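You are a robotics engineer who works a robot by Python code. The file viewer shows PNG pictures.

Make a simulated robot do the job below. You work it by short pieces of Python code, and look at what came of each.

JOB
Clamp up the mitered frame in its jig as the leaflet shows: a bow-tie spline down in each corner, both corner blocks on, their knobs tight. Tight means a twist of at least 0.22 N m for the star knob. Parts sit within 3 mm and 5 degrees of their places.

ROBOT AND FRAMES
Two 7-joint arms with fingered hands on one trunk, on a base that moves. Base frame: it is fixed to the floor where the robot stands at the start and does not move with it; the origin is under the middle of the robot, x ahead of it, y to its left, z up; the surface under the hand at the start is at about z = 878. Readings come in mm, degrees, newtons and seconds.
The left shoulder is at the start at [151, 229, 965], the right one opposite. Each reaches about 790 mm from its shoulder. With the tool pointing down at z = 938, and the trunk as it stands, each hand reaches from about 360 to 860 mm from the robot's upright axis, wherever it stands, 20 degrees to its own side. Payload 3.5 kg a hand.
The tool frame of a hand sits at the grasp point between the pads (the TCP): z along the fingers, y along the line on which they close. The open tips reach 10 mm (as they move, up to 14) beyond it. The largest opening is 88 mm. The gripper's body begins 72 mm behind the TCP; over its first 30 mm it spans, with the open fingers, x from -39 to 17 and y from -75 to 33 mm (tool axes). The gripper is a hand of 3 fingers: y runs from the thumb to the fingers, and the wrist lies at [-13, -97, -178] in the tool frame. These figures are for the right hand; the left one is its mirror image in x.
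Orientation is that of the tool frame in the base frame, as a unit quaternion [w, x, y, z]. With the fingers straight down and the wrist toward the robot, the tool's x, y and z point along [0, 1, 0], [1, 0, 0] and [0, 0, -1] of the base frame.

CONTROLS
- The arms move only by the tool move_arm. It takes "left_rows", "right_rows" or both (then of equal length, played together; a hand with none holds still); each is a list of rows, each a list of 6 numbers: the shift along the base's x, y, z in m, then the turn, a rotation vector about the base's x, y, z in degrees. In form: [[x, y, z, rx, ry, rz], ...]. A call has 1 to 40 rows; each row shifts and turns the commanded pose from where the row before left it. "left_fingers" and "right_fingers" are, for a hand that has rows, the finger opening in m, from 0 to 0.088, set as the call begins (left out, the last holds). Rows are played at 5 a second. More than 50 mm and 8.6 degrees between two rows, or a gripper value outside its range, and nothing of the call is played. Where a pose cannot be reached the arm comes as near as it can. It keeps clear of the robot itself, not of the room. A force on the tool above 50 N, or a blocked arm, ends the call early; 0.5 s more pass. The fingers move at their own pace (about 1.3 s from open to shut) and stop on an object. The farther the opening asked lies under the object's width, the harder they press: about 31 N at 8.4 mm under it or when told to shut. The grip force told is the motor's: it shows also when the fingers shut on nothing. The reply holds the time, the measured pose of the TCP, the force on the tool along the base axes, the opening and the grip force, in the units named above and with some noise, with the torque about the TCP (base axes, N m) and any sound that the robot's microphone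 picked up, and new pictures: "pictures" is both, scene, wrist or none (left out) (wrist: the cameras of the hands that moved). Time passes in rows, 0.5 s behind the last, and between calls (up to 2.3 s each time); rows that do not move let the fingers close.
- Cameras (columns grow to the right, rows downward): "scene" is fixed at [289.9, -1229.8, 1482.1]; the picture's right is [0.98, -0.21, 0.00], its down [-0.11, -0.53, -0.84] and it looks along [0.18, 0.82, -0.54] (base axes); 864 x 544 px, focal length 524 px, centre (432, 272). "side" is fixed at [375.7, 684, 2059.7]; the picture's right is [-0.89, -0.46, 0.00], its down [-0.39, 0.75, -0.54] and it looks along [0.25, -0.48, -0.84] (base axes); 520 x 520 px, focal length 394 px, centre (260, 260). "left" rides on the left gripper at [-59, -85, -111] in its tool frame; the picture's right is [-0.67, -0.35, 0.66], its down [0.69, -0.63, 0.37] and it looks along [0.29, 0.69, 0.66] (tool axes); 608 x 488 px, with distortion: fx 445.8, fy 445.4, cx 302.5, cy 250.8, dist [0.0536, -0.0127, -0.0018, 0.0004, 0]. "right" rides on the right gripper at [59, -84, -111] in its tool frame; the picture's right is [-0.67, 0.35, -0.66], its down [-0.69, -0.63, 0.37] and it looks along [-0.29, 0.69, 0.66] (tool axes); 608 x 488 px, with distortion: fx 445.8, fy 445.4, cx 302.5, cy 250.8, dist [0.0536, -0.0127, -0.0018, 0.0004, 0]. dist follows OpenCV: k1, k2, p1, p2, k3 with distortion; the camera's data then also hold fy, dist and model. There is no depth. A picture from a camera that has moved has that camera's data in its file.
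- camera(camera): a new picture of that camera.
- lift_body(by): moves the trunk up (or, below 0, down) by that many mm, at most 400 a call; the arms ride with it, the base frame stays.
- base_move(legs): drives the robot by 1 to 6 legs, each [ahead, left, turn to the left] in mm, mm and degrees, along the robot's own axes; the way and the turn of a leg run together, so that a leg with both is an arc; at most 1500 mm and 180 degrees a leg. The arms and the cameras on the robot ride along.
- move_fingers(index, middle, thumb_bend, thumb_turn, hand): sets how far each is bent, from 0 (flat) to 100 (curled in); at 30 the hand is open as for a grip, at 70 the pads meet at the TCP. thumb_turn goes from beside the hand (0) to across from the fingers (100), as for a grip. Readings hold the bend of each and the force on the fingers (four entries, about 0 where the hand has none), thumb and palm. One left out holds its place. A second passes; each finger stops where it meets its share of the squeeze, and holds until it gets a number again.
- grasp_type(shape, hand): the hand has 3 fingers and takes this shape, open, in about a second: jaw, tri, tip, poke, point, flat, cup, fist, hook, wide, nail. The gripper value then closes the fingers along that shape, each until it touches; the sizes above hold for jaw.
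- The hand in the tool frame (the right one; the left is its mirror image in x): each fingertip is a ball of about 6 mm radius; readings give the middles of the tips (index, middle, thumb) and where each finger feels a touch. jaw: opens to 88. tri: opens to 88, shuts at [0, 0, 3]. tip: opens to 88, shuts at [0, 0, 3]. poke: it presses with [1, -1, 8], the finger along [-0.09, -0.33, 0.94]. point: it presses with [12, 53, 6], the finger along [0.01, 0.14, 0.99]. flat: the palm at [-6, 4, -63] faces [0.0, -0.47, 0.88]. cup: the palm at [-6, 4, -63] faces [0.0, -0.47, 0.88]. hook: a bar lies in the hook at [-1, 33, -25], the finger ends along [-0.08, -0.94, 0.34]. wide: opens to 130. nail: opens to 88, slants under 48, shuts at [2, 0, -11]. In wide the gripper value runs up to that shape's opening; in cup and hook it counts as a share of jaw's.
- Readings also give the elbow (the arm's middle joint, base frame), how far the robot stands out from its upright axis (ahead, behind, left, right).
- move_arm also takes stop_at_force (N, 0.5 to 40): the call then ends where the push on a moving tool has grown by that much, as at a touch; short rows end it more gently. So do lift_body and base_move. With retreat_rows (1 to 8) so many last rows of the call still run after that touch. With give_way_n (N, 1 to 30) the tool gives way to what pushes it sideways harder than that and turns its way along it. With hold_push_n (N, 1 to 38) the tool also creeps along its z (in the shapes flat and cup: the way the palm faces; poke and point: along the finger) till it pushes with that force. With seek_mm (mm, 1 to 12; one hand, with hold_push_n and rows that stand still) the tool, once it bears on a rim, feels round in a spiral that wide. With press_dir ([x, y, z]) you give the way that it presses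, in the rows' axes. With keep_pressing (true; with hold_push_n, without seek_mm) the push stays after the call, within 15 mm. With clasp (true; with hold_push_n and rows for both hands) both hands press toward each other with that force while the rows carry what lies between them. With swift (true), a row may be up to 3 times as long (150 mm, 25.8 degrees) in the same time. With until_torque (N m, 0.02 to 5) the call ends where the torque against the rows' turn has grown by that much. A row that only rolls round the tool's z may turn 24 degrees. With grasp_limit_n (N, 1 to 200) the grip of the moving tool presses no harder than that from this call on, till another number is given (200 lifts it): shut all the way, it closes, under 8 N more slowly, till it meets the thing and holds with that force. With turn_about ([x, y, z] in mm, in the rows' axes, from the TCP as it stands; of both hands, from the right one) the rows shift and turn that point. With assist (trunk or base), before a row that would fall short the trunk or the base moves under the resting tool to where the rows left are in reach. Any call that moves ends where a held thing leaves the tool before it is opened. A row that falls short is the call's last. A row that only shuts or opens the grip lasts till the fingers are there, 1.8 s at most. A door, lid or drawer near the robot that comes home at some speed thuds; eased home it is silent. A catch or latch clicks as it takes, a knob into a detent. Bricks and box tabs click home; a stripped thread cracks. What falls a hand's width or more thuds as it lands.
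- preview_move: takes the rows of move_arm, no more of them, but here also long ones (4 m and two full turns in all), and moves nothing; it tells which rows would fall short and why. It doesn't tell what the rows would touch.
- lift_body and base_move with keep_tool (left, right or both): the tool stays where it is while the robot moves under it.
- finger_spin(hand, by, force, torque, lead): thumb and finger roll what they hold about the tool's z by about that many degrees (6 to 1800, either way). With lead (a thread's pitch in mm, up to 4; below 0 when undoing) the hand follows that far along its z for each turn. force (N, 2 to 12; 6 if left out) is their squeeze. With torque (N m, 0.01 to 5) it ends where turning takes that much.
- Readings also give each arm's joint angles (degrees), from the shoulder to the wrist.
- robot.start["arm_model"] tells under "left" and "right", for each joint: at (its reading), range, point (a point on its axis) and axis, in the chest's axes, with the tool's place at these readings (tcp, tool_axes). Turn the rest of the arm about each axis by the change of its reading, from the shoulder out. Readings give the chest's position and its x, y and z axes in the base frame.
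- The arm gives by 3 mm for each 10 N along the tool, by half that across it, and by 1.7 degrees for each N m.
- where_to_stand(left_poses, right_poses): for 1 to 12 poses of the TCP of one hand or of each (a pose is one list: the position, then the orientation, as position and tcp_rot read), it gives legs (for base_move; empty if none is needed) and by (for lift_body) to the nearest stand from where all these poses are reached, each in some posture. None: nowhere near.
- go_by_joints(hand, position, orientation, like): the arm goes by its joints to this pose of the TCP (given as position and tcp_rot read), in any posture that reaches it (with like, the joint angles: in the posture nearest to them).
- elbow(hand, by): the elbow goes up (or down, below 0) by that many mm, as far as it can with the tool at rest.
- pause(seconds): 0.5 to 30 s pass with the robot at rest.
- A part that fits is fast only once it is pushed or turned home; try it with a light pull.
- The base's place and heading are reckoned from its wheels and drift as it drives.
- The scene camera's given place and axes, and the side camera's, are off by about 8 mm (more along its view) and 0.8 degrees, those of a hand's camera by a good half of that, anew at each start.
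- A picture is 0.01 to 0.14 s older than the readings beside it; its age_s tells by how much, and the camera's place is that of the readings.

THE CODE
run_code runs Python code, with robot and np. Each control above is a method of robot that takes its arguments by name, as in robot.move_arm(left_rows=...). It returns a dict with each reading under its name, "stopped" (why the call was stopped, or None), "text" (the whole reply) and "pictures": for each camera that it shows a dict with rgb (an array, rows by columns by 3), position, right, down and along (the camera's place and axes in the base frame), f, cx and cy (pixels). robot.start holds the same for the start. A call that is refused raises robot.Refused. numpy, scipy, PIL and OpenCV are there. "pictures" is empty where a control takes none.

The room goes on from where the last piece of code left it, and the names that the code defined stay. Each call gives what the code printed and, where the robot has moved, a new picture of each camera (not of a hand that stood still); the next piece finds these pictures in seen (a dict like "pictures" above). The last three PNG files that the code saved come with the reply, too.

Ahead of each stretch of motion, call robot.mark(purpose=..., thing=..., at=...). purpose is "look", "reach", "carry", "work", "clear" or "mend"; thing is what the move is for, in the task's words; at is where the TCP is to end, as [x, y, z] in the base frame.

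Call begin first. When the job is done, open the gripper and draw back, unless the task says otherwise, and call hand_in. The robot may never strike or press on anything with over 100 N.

Request:
begin()

```text
The code runs in /workdir/runs/start0.
time: 0.0
left_position: [464.8, 47.6, 1205.4]
left_tcp_rot: [0.0, 0.707, 0.707, -0.001]
left_ft_force: [-1.1, -1.2, 0.3]
left_torque: [-0.02, -0.01, -0.03]
left_width: 87.7
left_grasp_force: 0.0
left_shape: jaw
left_bend: [30.0, 30.0, 30.0, 97.0]
left_finger forces: [0.0, 0.0, 0.0, 0.0, 0.1, 0.0]
left_fingertips: [[-5.2, 49.0, 2.2], [9.1, 50.0, 2.6], [0.3, -50.0, 0.7]]
left_joint angles: [170.2, 50.5, -77.0, 75.1, 159.9, -141.0, 117.7]
left_elbow: [307.1, 285.1, 1220.2]
right_position: [424.6, -366.8, 1095.9]
right_tcp_rot: [-0.001, 0.707, 0.707, 0.0]
right_ft_force: [-0.3, -0.1, 0.3]
right_torque: [0.03, 0.02, -0.02]
right_width: 87.5
right_grasp_force: 0.1
right_shape: jaw
right_bend: [30.0, 30.0, 30.0, 97.0]
right_finger forces: [0.0, 0.0, 0.1, 0.0, 0.0, 0.0]
right_fingertips: [[5.2, 49.9, 1.3], [-9.2, 50.4, 3.3], [0.4, -49.8, 0.6]]
right_joint angles: [24.9, 111.9, 59.3, 101.8, 158.5, -137.3, 86.8]
right_elbow: [191.9, -509.3, 1055.9]
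trunk travel left (down, up): [-50.0, 405.0]
robot x, y, heading: [2.4, -2.1, 0.1]
stands out: [529.0, 247.0, 355.0, 578.0]
chest position: [97.9, -1.5, 945.9]
chest axes: [[0.9083, 0.0005, -0.4184], [0.0, 1.0, 0.0012], [0.4184, -0.0011, 0.9083]]
at 0 s; pictures: scene, right, left, side
```

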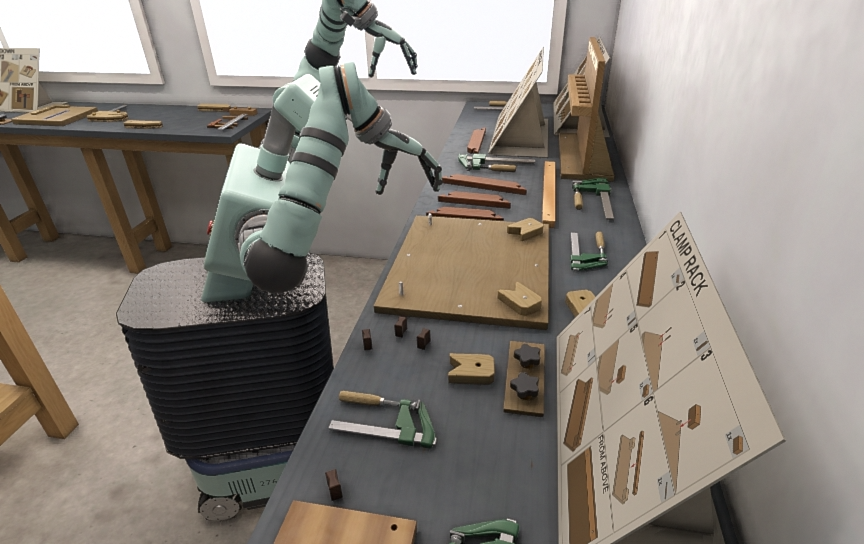

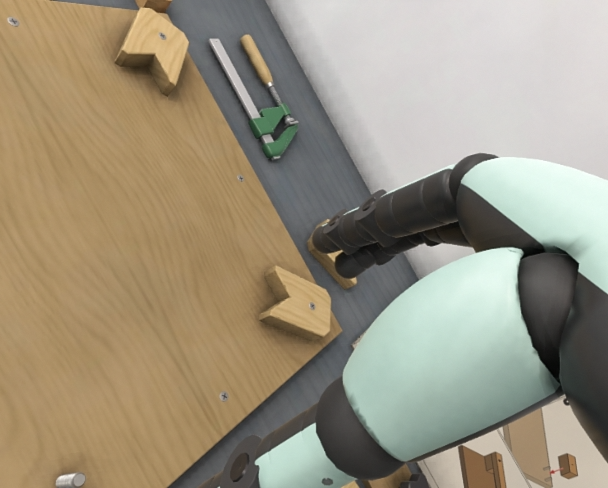

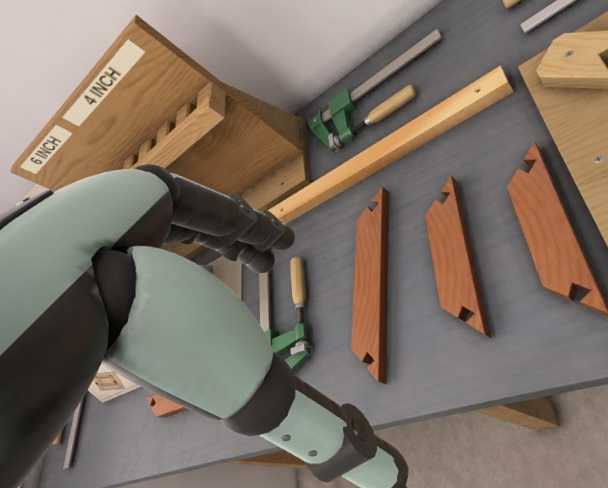

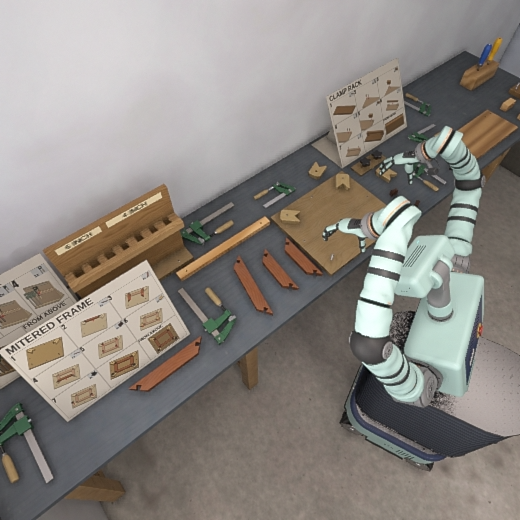

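```python
from PIL import Image
import cv2, os, json
print(robot.start.keys())
P=robot.start['pictures']
for k,v in P.items():
    print(k,{a:(b if a!='rgb' else b.shape) for a,b in v.items()})
    Image.fromarray(v['rgb']).save(f's0_{k}.png')
def crop(pic,box,s,name):
    im=Image.fromarray(pic['rgb'] if isinstance(pic,dict) else pic).crop(box)
    im=im.resize((int(im.width*s),int(im.height*s)),Image.LANCZOS); im.save(name); return im
crop(P['side'],(0,250,210,430),5,'a.png')
crop(P['scene'],(320,130,640,450),3.5,'b.png')
crop(P['side'],(180,120,460,330),4,'c.png')
print(robot.start['arm_model'])
print([m for m in dir(robot) if not m.startswith('_')])
```

```text
dict_keys(['stopped', 'text', 'time', 'left_position', 'left_tcp_rot', 'left_ft_force', 'left_torque', 'left_width', 'left_grasp_force', 'left_shape', 'left_bend', 'left_finger forces', 'left_fingertips', 'left_joint angles', 'left_elbow', 'right_position', 'right_tcp_rot', 'right_ft_force', 'right_torque', 'right_width', 'right_grasp_force', 'right_shape', 'right_bend', 'right_finger forces', 'right_fingertips', 'right_joint angles', 'right_elbow', 'trunk travel left (down, up)', 'robot x, y, heading', 'stands out', 'chest position', 'chest axes', 'pictures', 'arm_model'])
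scene {'position': array([  289.9, -1229.8,  1482.1]), 'right': array([ 0.977 , -0.2133,  0.    ]), 'down': array([-0.1147, -0.5255, -0.843 ]), 'along': array([ 0.1798,  0.8236, -0.5379]), 'f': 523.7, 'cx': 432.0, 'cy': 272.0, 'age_s': 0.071, 'rgb': (544, 864, 3)}
right {'position': array([ 339.5, -307.6, 1206.9]), 'right': array([ 0.3498, -0.6703,  0.6545]), 'down': array([-0.63  , -0.6853, -0.3652]), 'along': array([ 0.6934, -0.2846, -0.662 ]), 'f': 445.8, 'cx': 302.5, 'cy': 250.8, 'fy': 445.4, 'dist': array([ 0.0536, -0.0127, -0.0018,  0.0004,  0.    ]), 'model': 'radial', 'age_s': 0.052, 'rgb': (488, 608, 3)}
left {'position': array([ 379.5,  -13. , 1318. ]), 'right': array([-0.3477, -0.6704, -0.6556]), 'down': array([-0.6316,  0.6842, -0.3647]), 'along': array([ 0.693 ,  0.2873, -0.6612]), 'f': 445.8, 'cx': 302.5, 'cy': 250.8, 'fy': 445.4, 'dist': array([ 0.0536, -0.0127, -0.0018,  0.0004,  0.    ]), 'model': 'radial', 'age_s': 0.043, 'rgb': (488, 608, 3)}
side {'position': array([ 375.7,  684. , 2059.7]), 'right': array([-0.8864, -0.4629,  0.    ]), 'down': array([-0.3906,  0.7479, -0.5367]), 'along': array([ 0.2485, -0.4758, -0.8438]), 'f': 393.9, 'cx': 260.0, 'cy': 260.0, 'age_s': 0.044, 'rgb': (520, 520, 3)}
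{'left': {'at': [170.18, 50.52, -77.0, 75.06, 159.9, -140.98, 117.74], 'range': [[-66.0, 170.0], [-23.0, 147.0], [-147.0, 147.0], [2.0, 144.0], [-164.0, 164.0], [-164.0, 164.0], [-172.0, 172.0]], 'point': [[35.8, 174.2, -0.3], [39.0, 229.9, 37.5], [51.6, 255.4, 123.2], [77.0, 287.7, 332.0], [73.5, 225.8, 405.2], [55.6, 62.6, 509.2], [104.1, 62.6, 483.3]], 'axis': [[0.0008, -0.9557, -0.2944], [-0.986, -0.0497, 0.1589], [-0.1387, -0.2827, -0.9491], [0.9815, -0.167, -0.0937], [0.0918, 0.8398, -0.5351], [-0.8022, 0.4022, -0.4413], [-0.8821, 0.0008, 0.471]], 'slides': [False, False, False, False, False, False, False], 'tcp': [218.4, 49.7, 388.7], 'tool_axes': [[-0.0001, 1.0, -0.0019], [0.907, 0.0009, 0.4211], [0.4211, -0.0017, -0.907]]}, 'right': {'at': [24.9, 111.91, 59.29, 101.82, 158.53, -137.32, 86.78], 'range': [[-66.0, 170.0], [-23.0, 147.0], [-147.0, 147.0], [2.0, 144.0], [-164.0, 164.0], [-164.0, 164.0], [-172.0, 172.0]], 'point': [[35.6, -171.9, 0.1], [43.9, -238.7, 2.0], [40.6, -322.7, 35.1], [35.7, -508.2, 139.2], [44.8, -482.5, 231.2], [65.1, -376.6, 393.0], [113.6, -376.7, 367.1]], 'axis': [[-0.0017, -0.955, 0.2966], [-0.9054, -0.1244, -0.4059], [-0.0367, -0.9296, 0.3667], [-0.9944, 0.0702, 0.0785], [0.1042, 0.5446, 0.8322], [0.8485, -0.049, 0.5269], [0.882, -0.0014, -0.4712]], 'slides': [False, False, False, False, False, False, False], 'tcp': [227.8, -364.2, 272.4], 'tool_axes': [[0.0011, 1.0, -0.001], [0.9071, -0.0005, 0.4208], [0.4208, -0.0014, -0.9071]]}}
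['Refused', 'start']
at 0 s; pictures: a.png, b.png, c.png
```

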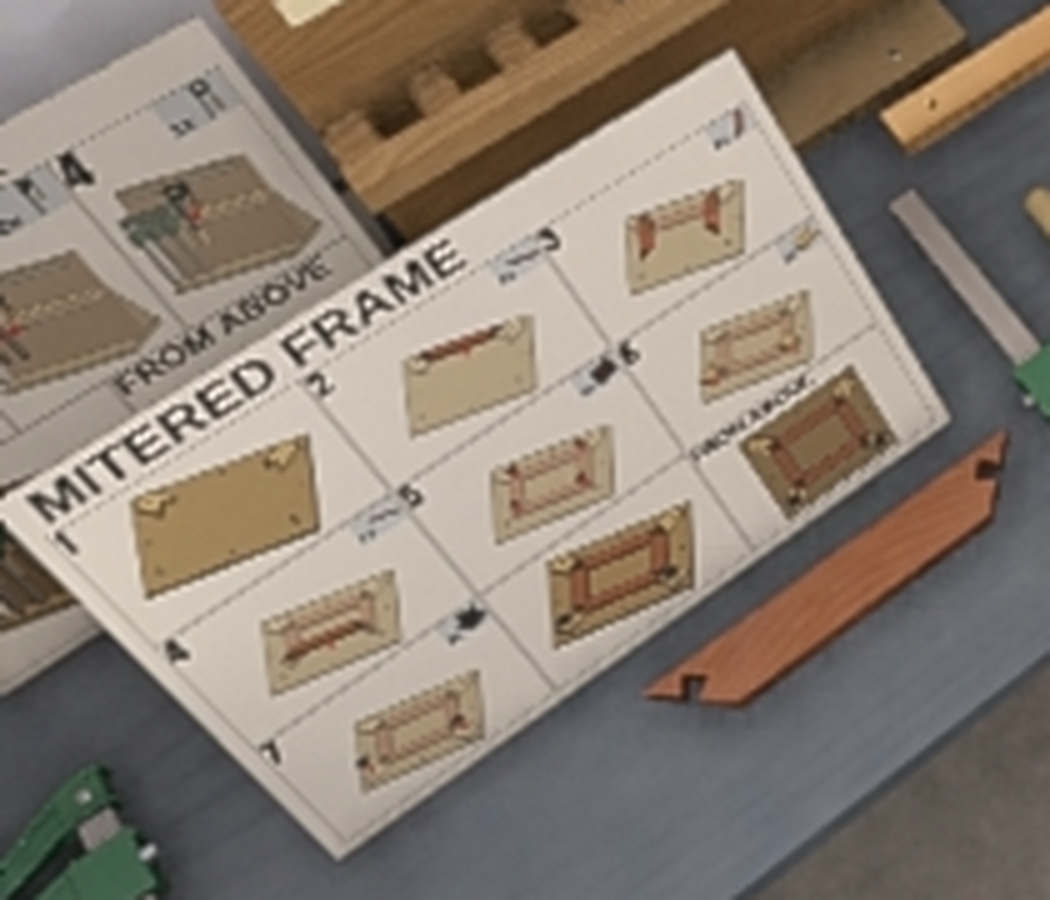

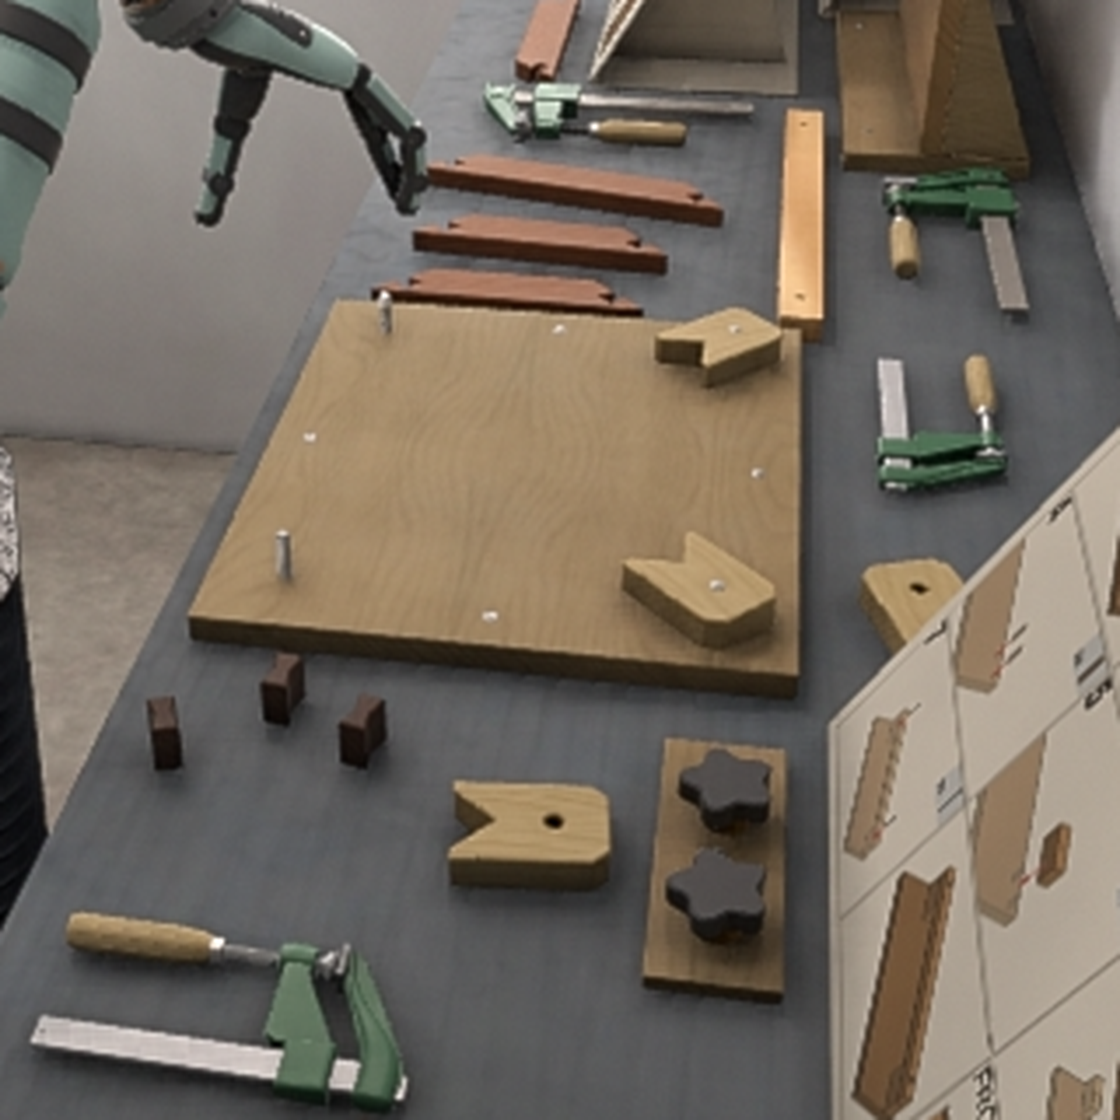

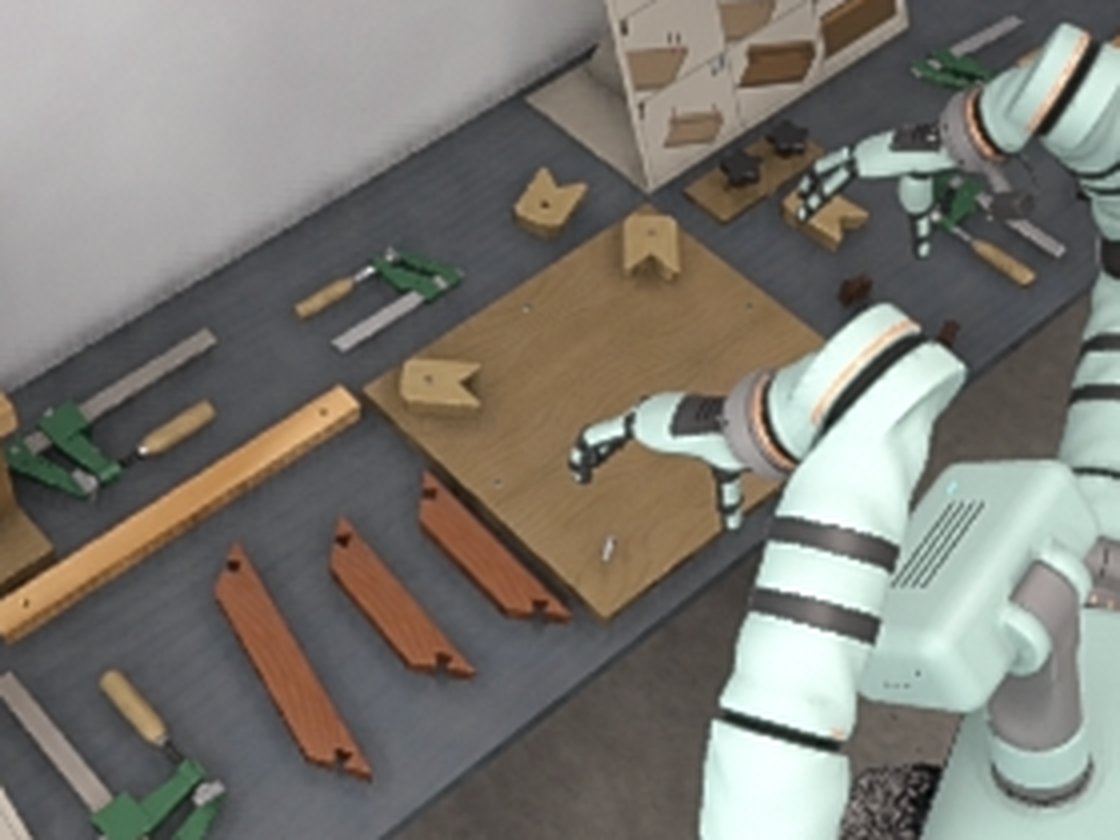

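```python
from scipy.spatial.transform import Rotation as Rot
from scipy.optimize import least_squares
np.set_printoptions(precision=2,suppress=True,linewidth=160)
def camR(p): 
    R=np.stack([p['right'],p['down'],p['along']]).astype(float)
    u,s,vt=np.linalg.svd(R); return u@vt
def camK(p): return np.array([[p['f'],0,p['cx']],[0,p.get('fy',p['f']),p['cy']],[0,0,1.]])
def proj(p,X):
    X=np.asarray(X,float); sh=X.shape[:-1]; X=X.reshape(-1,3)
    c=(X-p['position'])@camR(p).T
    x=c[:,0]/c[:,2]; y=c[:,1]/c[:,2]
    if 'dist' in p:
        k1,k2,p1,p2,k3=p['dist']; r2=x*x+y*y
        r2c=np.minimum(r2,1.5)
        d=1+k1*r2c+k2*r2c**2+k3*r2c**3
        x,y=x*d+2*p1*x*y+p2*(r2+2*x*x), y*d+p1*(r2+2*y*y)+2*p2*x*y
    o=np.stack([p['f']*x+p['cx'],p.get('fy',p['f'])*y+p['cy']],-1)
    o[c[:,2]<=0]=-1e4
    return o.reshape(*sh,2)
def ray(p,uv):
    uv=np.asarray(uv,float).reshape(-1,1,2)
    n=cv2.undistortPoints(uv,camK(p),np.array(p.get('dist',np.zeros(5)),float)).reshape(-1,2)
    d=np.c_[n,np.ones(len(n))]@camR(p)
    return d/np.linalg.norm(d,axis=1,keepdims=True)
def bp(p,uv,z):
    d=ray(p,uv); t=(z-p['position'][2])/d[:,2]
    return np.squeeze(p['position']+d*t[:,None])
def tri(obs):
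    A=np.zeros((3,3));b=np.zeros(3)
    for p,uv in obs:
        d=ray(p,uv)[0]; M=np.eye(3)-np.outer(d,d); A+=M;b+=M@p['position']
    X=np.linalg.solve(A,b)
    return X,[np.round(proj(p,X)-uv,1).tolist() for p,uv in obs]
def avg(cam,n=8):
    ps=[robot.camera(camera=cam)['pictures'][cam] for i in range(n)]
    p=dict(ps[-1]); p['rgb']=np.clip(np.mean([q['rgb'].astype(float) for q in ps],0)+.5,0,255).astype(np.uint8)
    for k in ['position','right','down','along']: p[k]=np.mean([q[k] for q in ps],0)
    return p
def ortho(p,x0,x1,y0,y1,z,s,name=None,grid=20,marks=None):
    # up = +x, left = +y
    H=int((x1-x0)*s);W=int((y1-y0)*s)
    xs=x1-(np.arange(H)+.5)/s; ys=y1-(np.arange(W)+.5)/s
    X,Y=np.meshgrid(xs,ys,indexing='ij')
    uv=proj(p,np.stack([X,Y,np.full_like(X,z)],-1)).astype(np.float32)
    im=cv2.remap(p['rgb'],uv[...,0],uv[...,1],cv2.INTER_CUBIC)
    im=np.ascontiguousarray(im)
    if grid:
        for x in np.arange(np.ceil(x0/grid)*grid,x1,grid):
            r=int((x1-x)*s); cv2.putText(im,str(int(x)),(0,r+4),0,0.4,(255,255,0),1)
            for y in np.arange(np.ceil(y0/grid)*grid,y1,grid):
                c=int((y1-y)*s); cv2.drawMarker(im,(c,r),(0,255,255),cv2.MARKER_CROSS,5,1)
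        for y in np.arange(np.ceil(y0/grid)*grid,y1,grid):
            c=int((y1-y)*s); cv2.putText(im,str(int(y)),(c-14,12),0,0.4,(255,255,0),1)
    if marks is not None:
        for poly in marks:
            q=np.array([[(y1-a[1])*s-.5,(x1-a[0])*s-.5] for a in poly])
            cv2.polylines(im,[np.round(q*16).astype(np.int32)],True,(0,255,0),1,cv2.LINE_AA,4)
    if name: Image.fromarray(im).save(name)
    return im
def zoom(p,box,s,name=None,step=10,pts=None,polys=None,gamma=1):
    x0,y0,x1,y1=box
    M=np.array([[s,0,-x0*s],[0,s,-y0*s]],float)
    im=cv2.warpAffine(p['rgb'],M,(int((x1-x0)*s),int((y1-y0)*s)),flags=cv2.INTER_CUBIC)
    if gamma!=1: im=(255*(im/255.)**gamma).astype(np.uint8)
    if step:
      for x in range(int(np.ceil(x0/step)*step),x1,step):
        c=int((x-x0)*s); cv2.line(im,(c,0),(c,6),(255,255,0),1); cv2.putText(im,str(x),(c-12,18),0,0.4,(255,255,0),1)
      for y in range(int(np.ceil(y0/step)*step),y1,step):
        r=int((y-y0)*s); cv2.line(im,(0,r),(6,r),(255,255,0),1); cv2.putText(im,str(y),(8,r+4),0,0.4,(255,255,0),1)
    if pts is not None:
        for a in pts: cv2.drawMarker(im,(int(round((a[0]-x0)*s)),int(round((a[1]-y0)*s))),(0,255,0),cv2.MARKER_CROSS,9,1)
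    if polys is not None:
        for poly in polys:
            q=(proj(p,poly)-[x0,y0])*s
            cv2.polylines(im,[np.round(q*16).astype(np.int32)],True,(0,255,0),1,cv2.LINE_AA,4)
    if name: Image.fromarray(im).save(name)
    return im
r=robot.camera(camera='side'); print(r['text'])
A0={c:avg(c) for c in ['scene','side','left','right']}
ortho(A0['scene'],250,850,-800,400,878,1.2,'a.png',grid=50)
ortho(A0['side'],250,850,-700,800,878,1.0,'b.png',grid=50)
i1=ortho(A0['left'],250,850,-100,600,878,1.0,None,grid=50)
i2=ortho(A0['right'],250,850,-600,100,878,1.0,None,grid=50)
Image.fromarray(np.hstack([i1,i2])).save('c.png')
```

```text
taken
at 0 s; pictures: a.png, b.png, c.png
```

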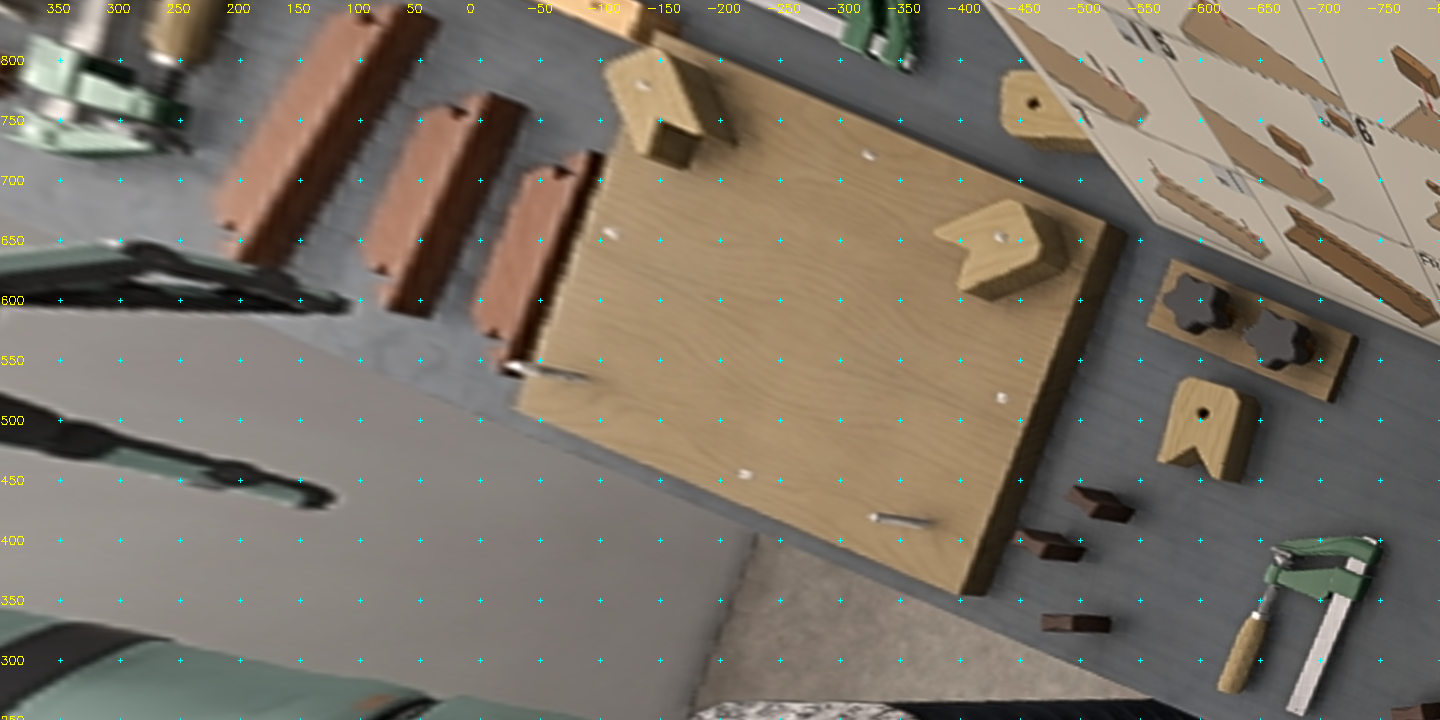

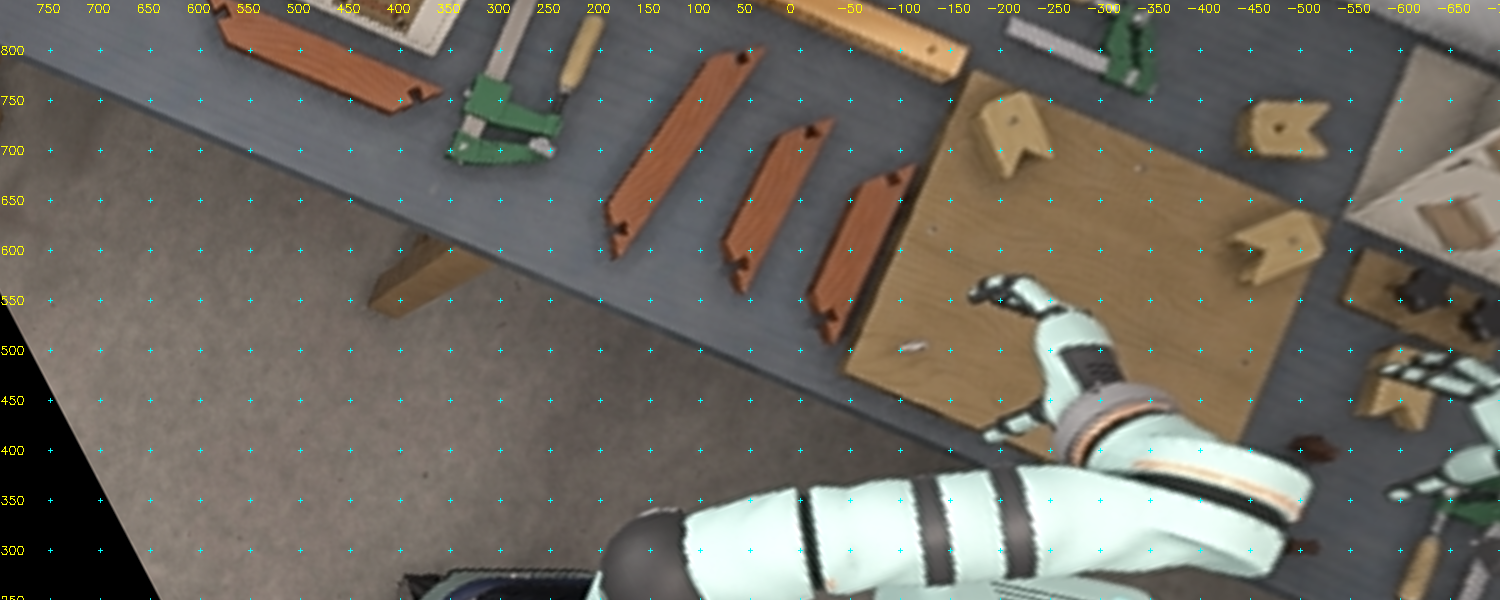

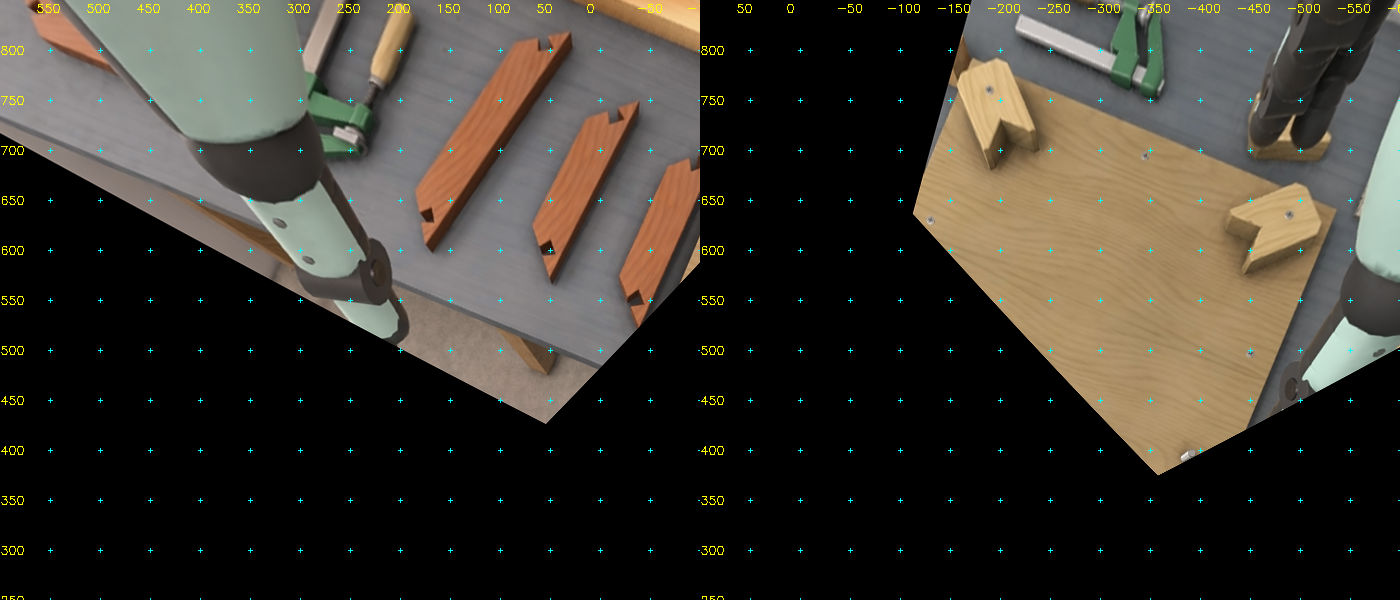

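```python
zoom(A0['left'],(330,0,608,400),3,'a.png',step=20)
zoom(A0['right'],(0,0,380,488),2.6,'b.png',step=20)
zoom(A0['scene'],(360,160,610,340),5,'c.png',step=20)
```

```text
at 0 s; pictures: a.png, b.png, c.png
```

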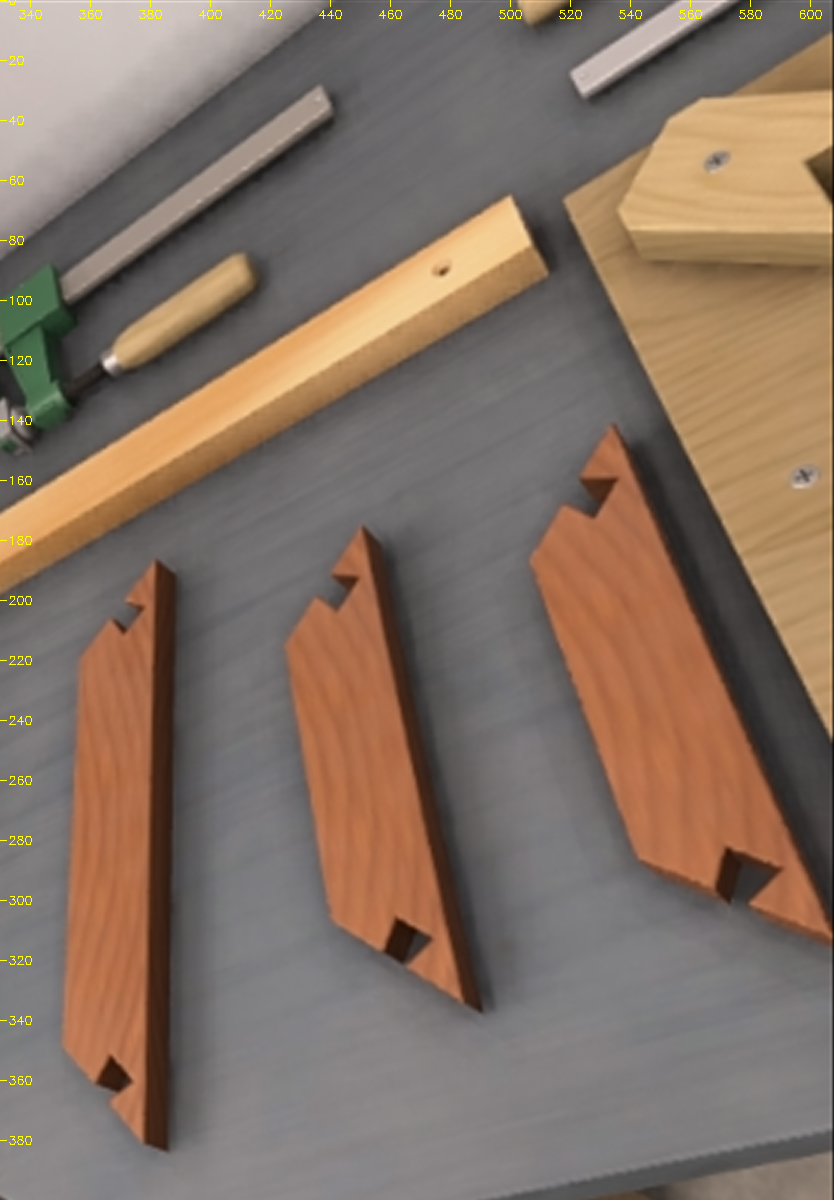

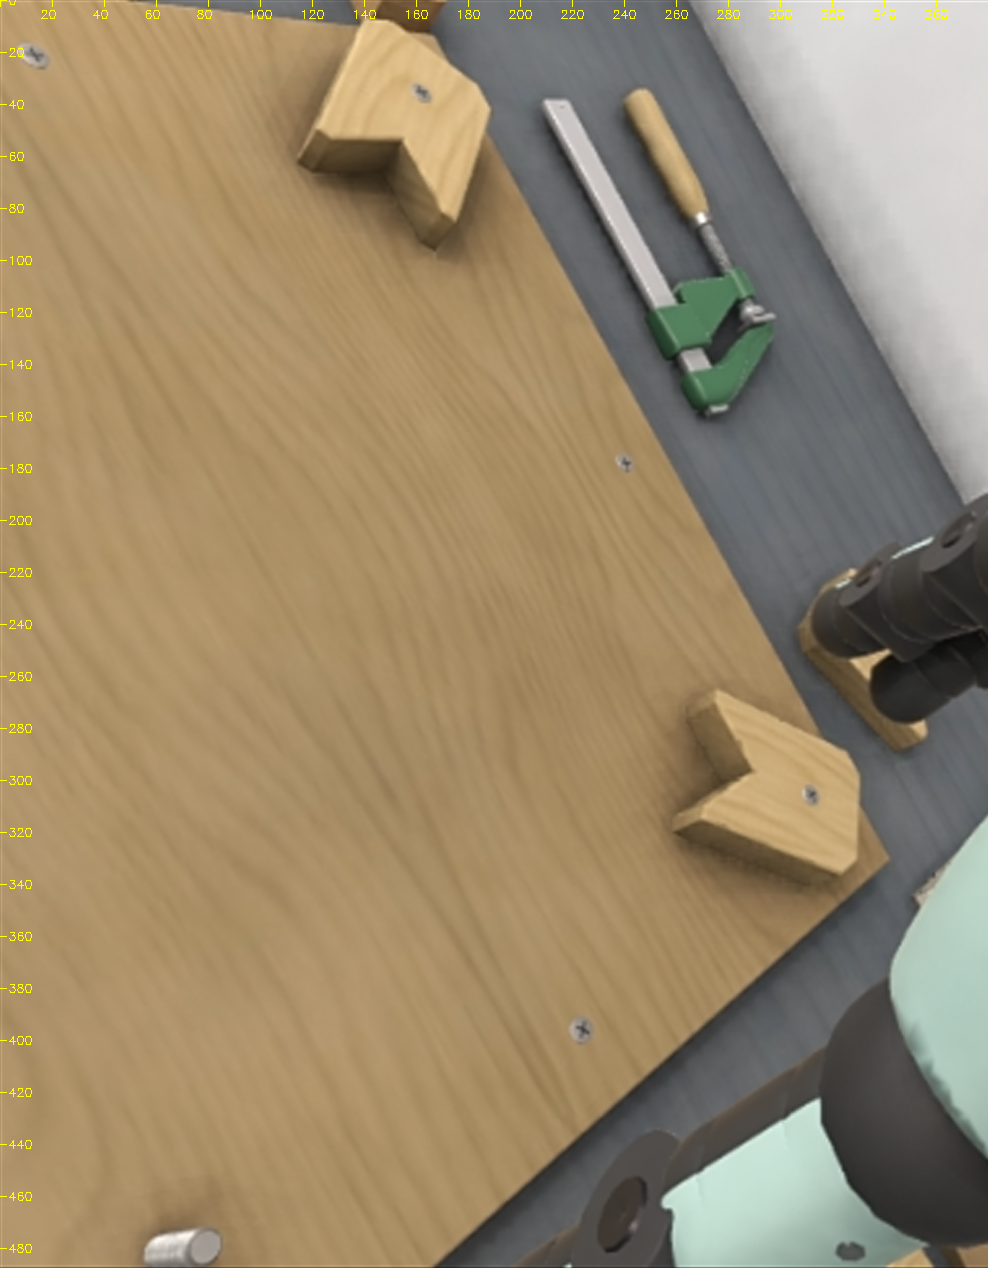

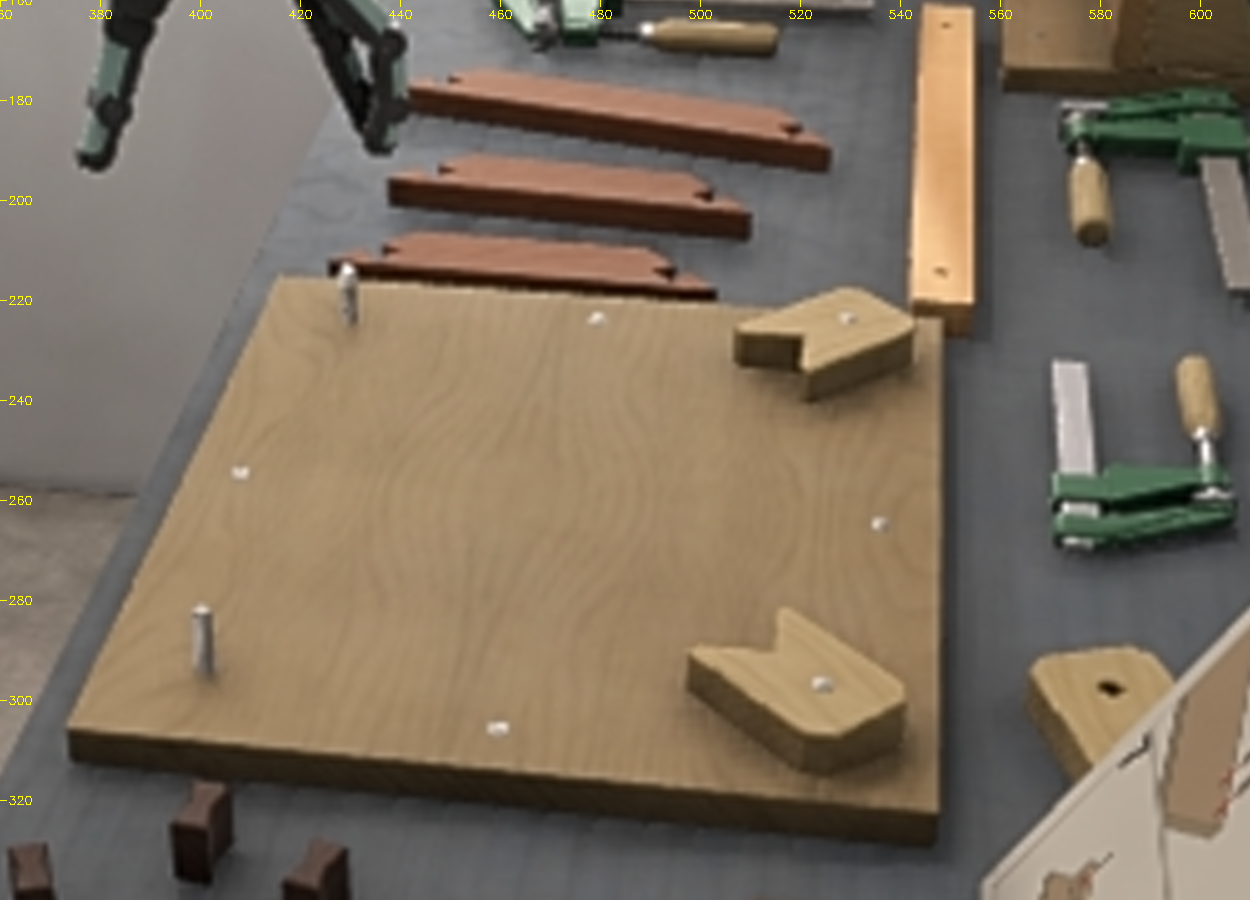

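```python
zoom(A0['side'],(220,140,420,330),6,'a.png',step=20)
src=np.float32([[-3,351],[146.5,260],[190,334],[68,421.5]])
H=cv2.getPerspectiveTransform(np.float32([[0,0],[1260,0],[1260,900],[0,900]]),src)
im=cv2.warpPerspective(A0['side']['rgb'],H,(1260,900),flags=cv2.INTER_CUBIC|cv2.WARP_INVERSE_MAP)
Image.fromarray(im).save('b.png')
zoom(A0['scene'],(310,300,560,520),5,'c.png',step=20,gamma=0.7)
```

```text
at 0 s; pictures: a.png, b.png, c.png
```

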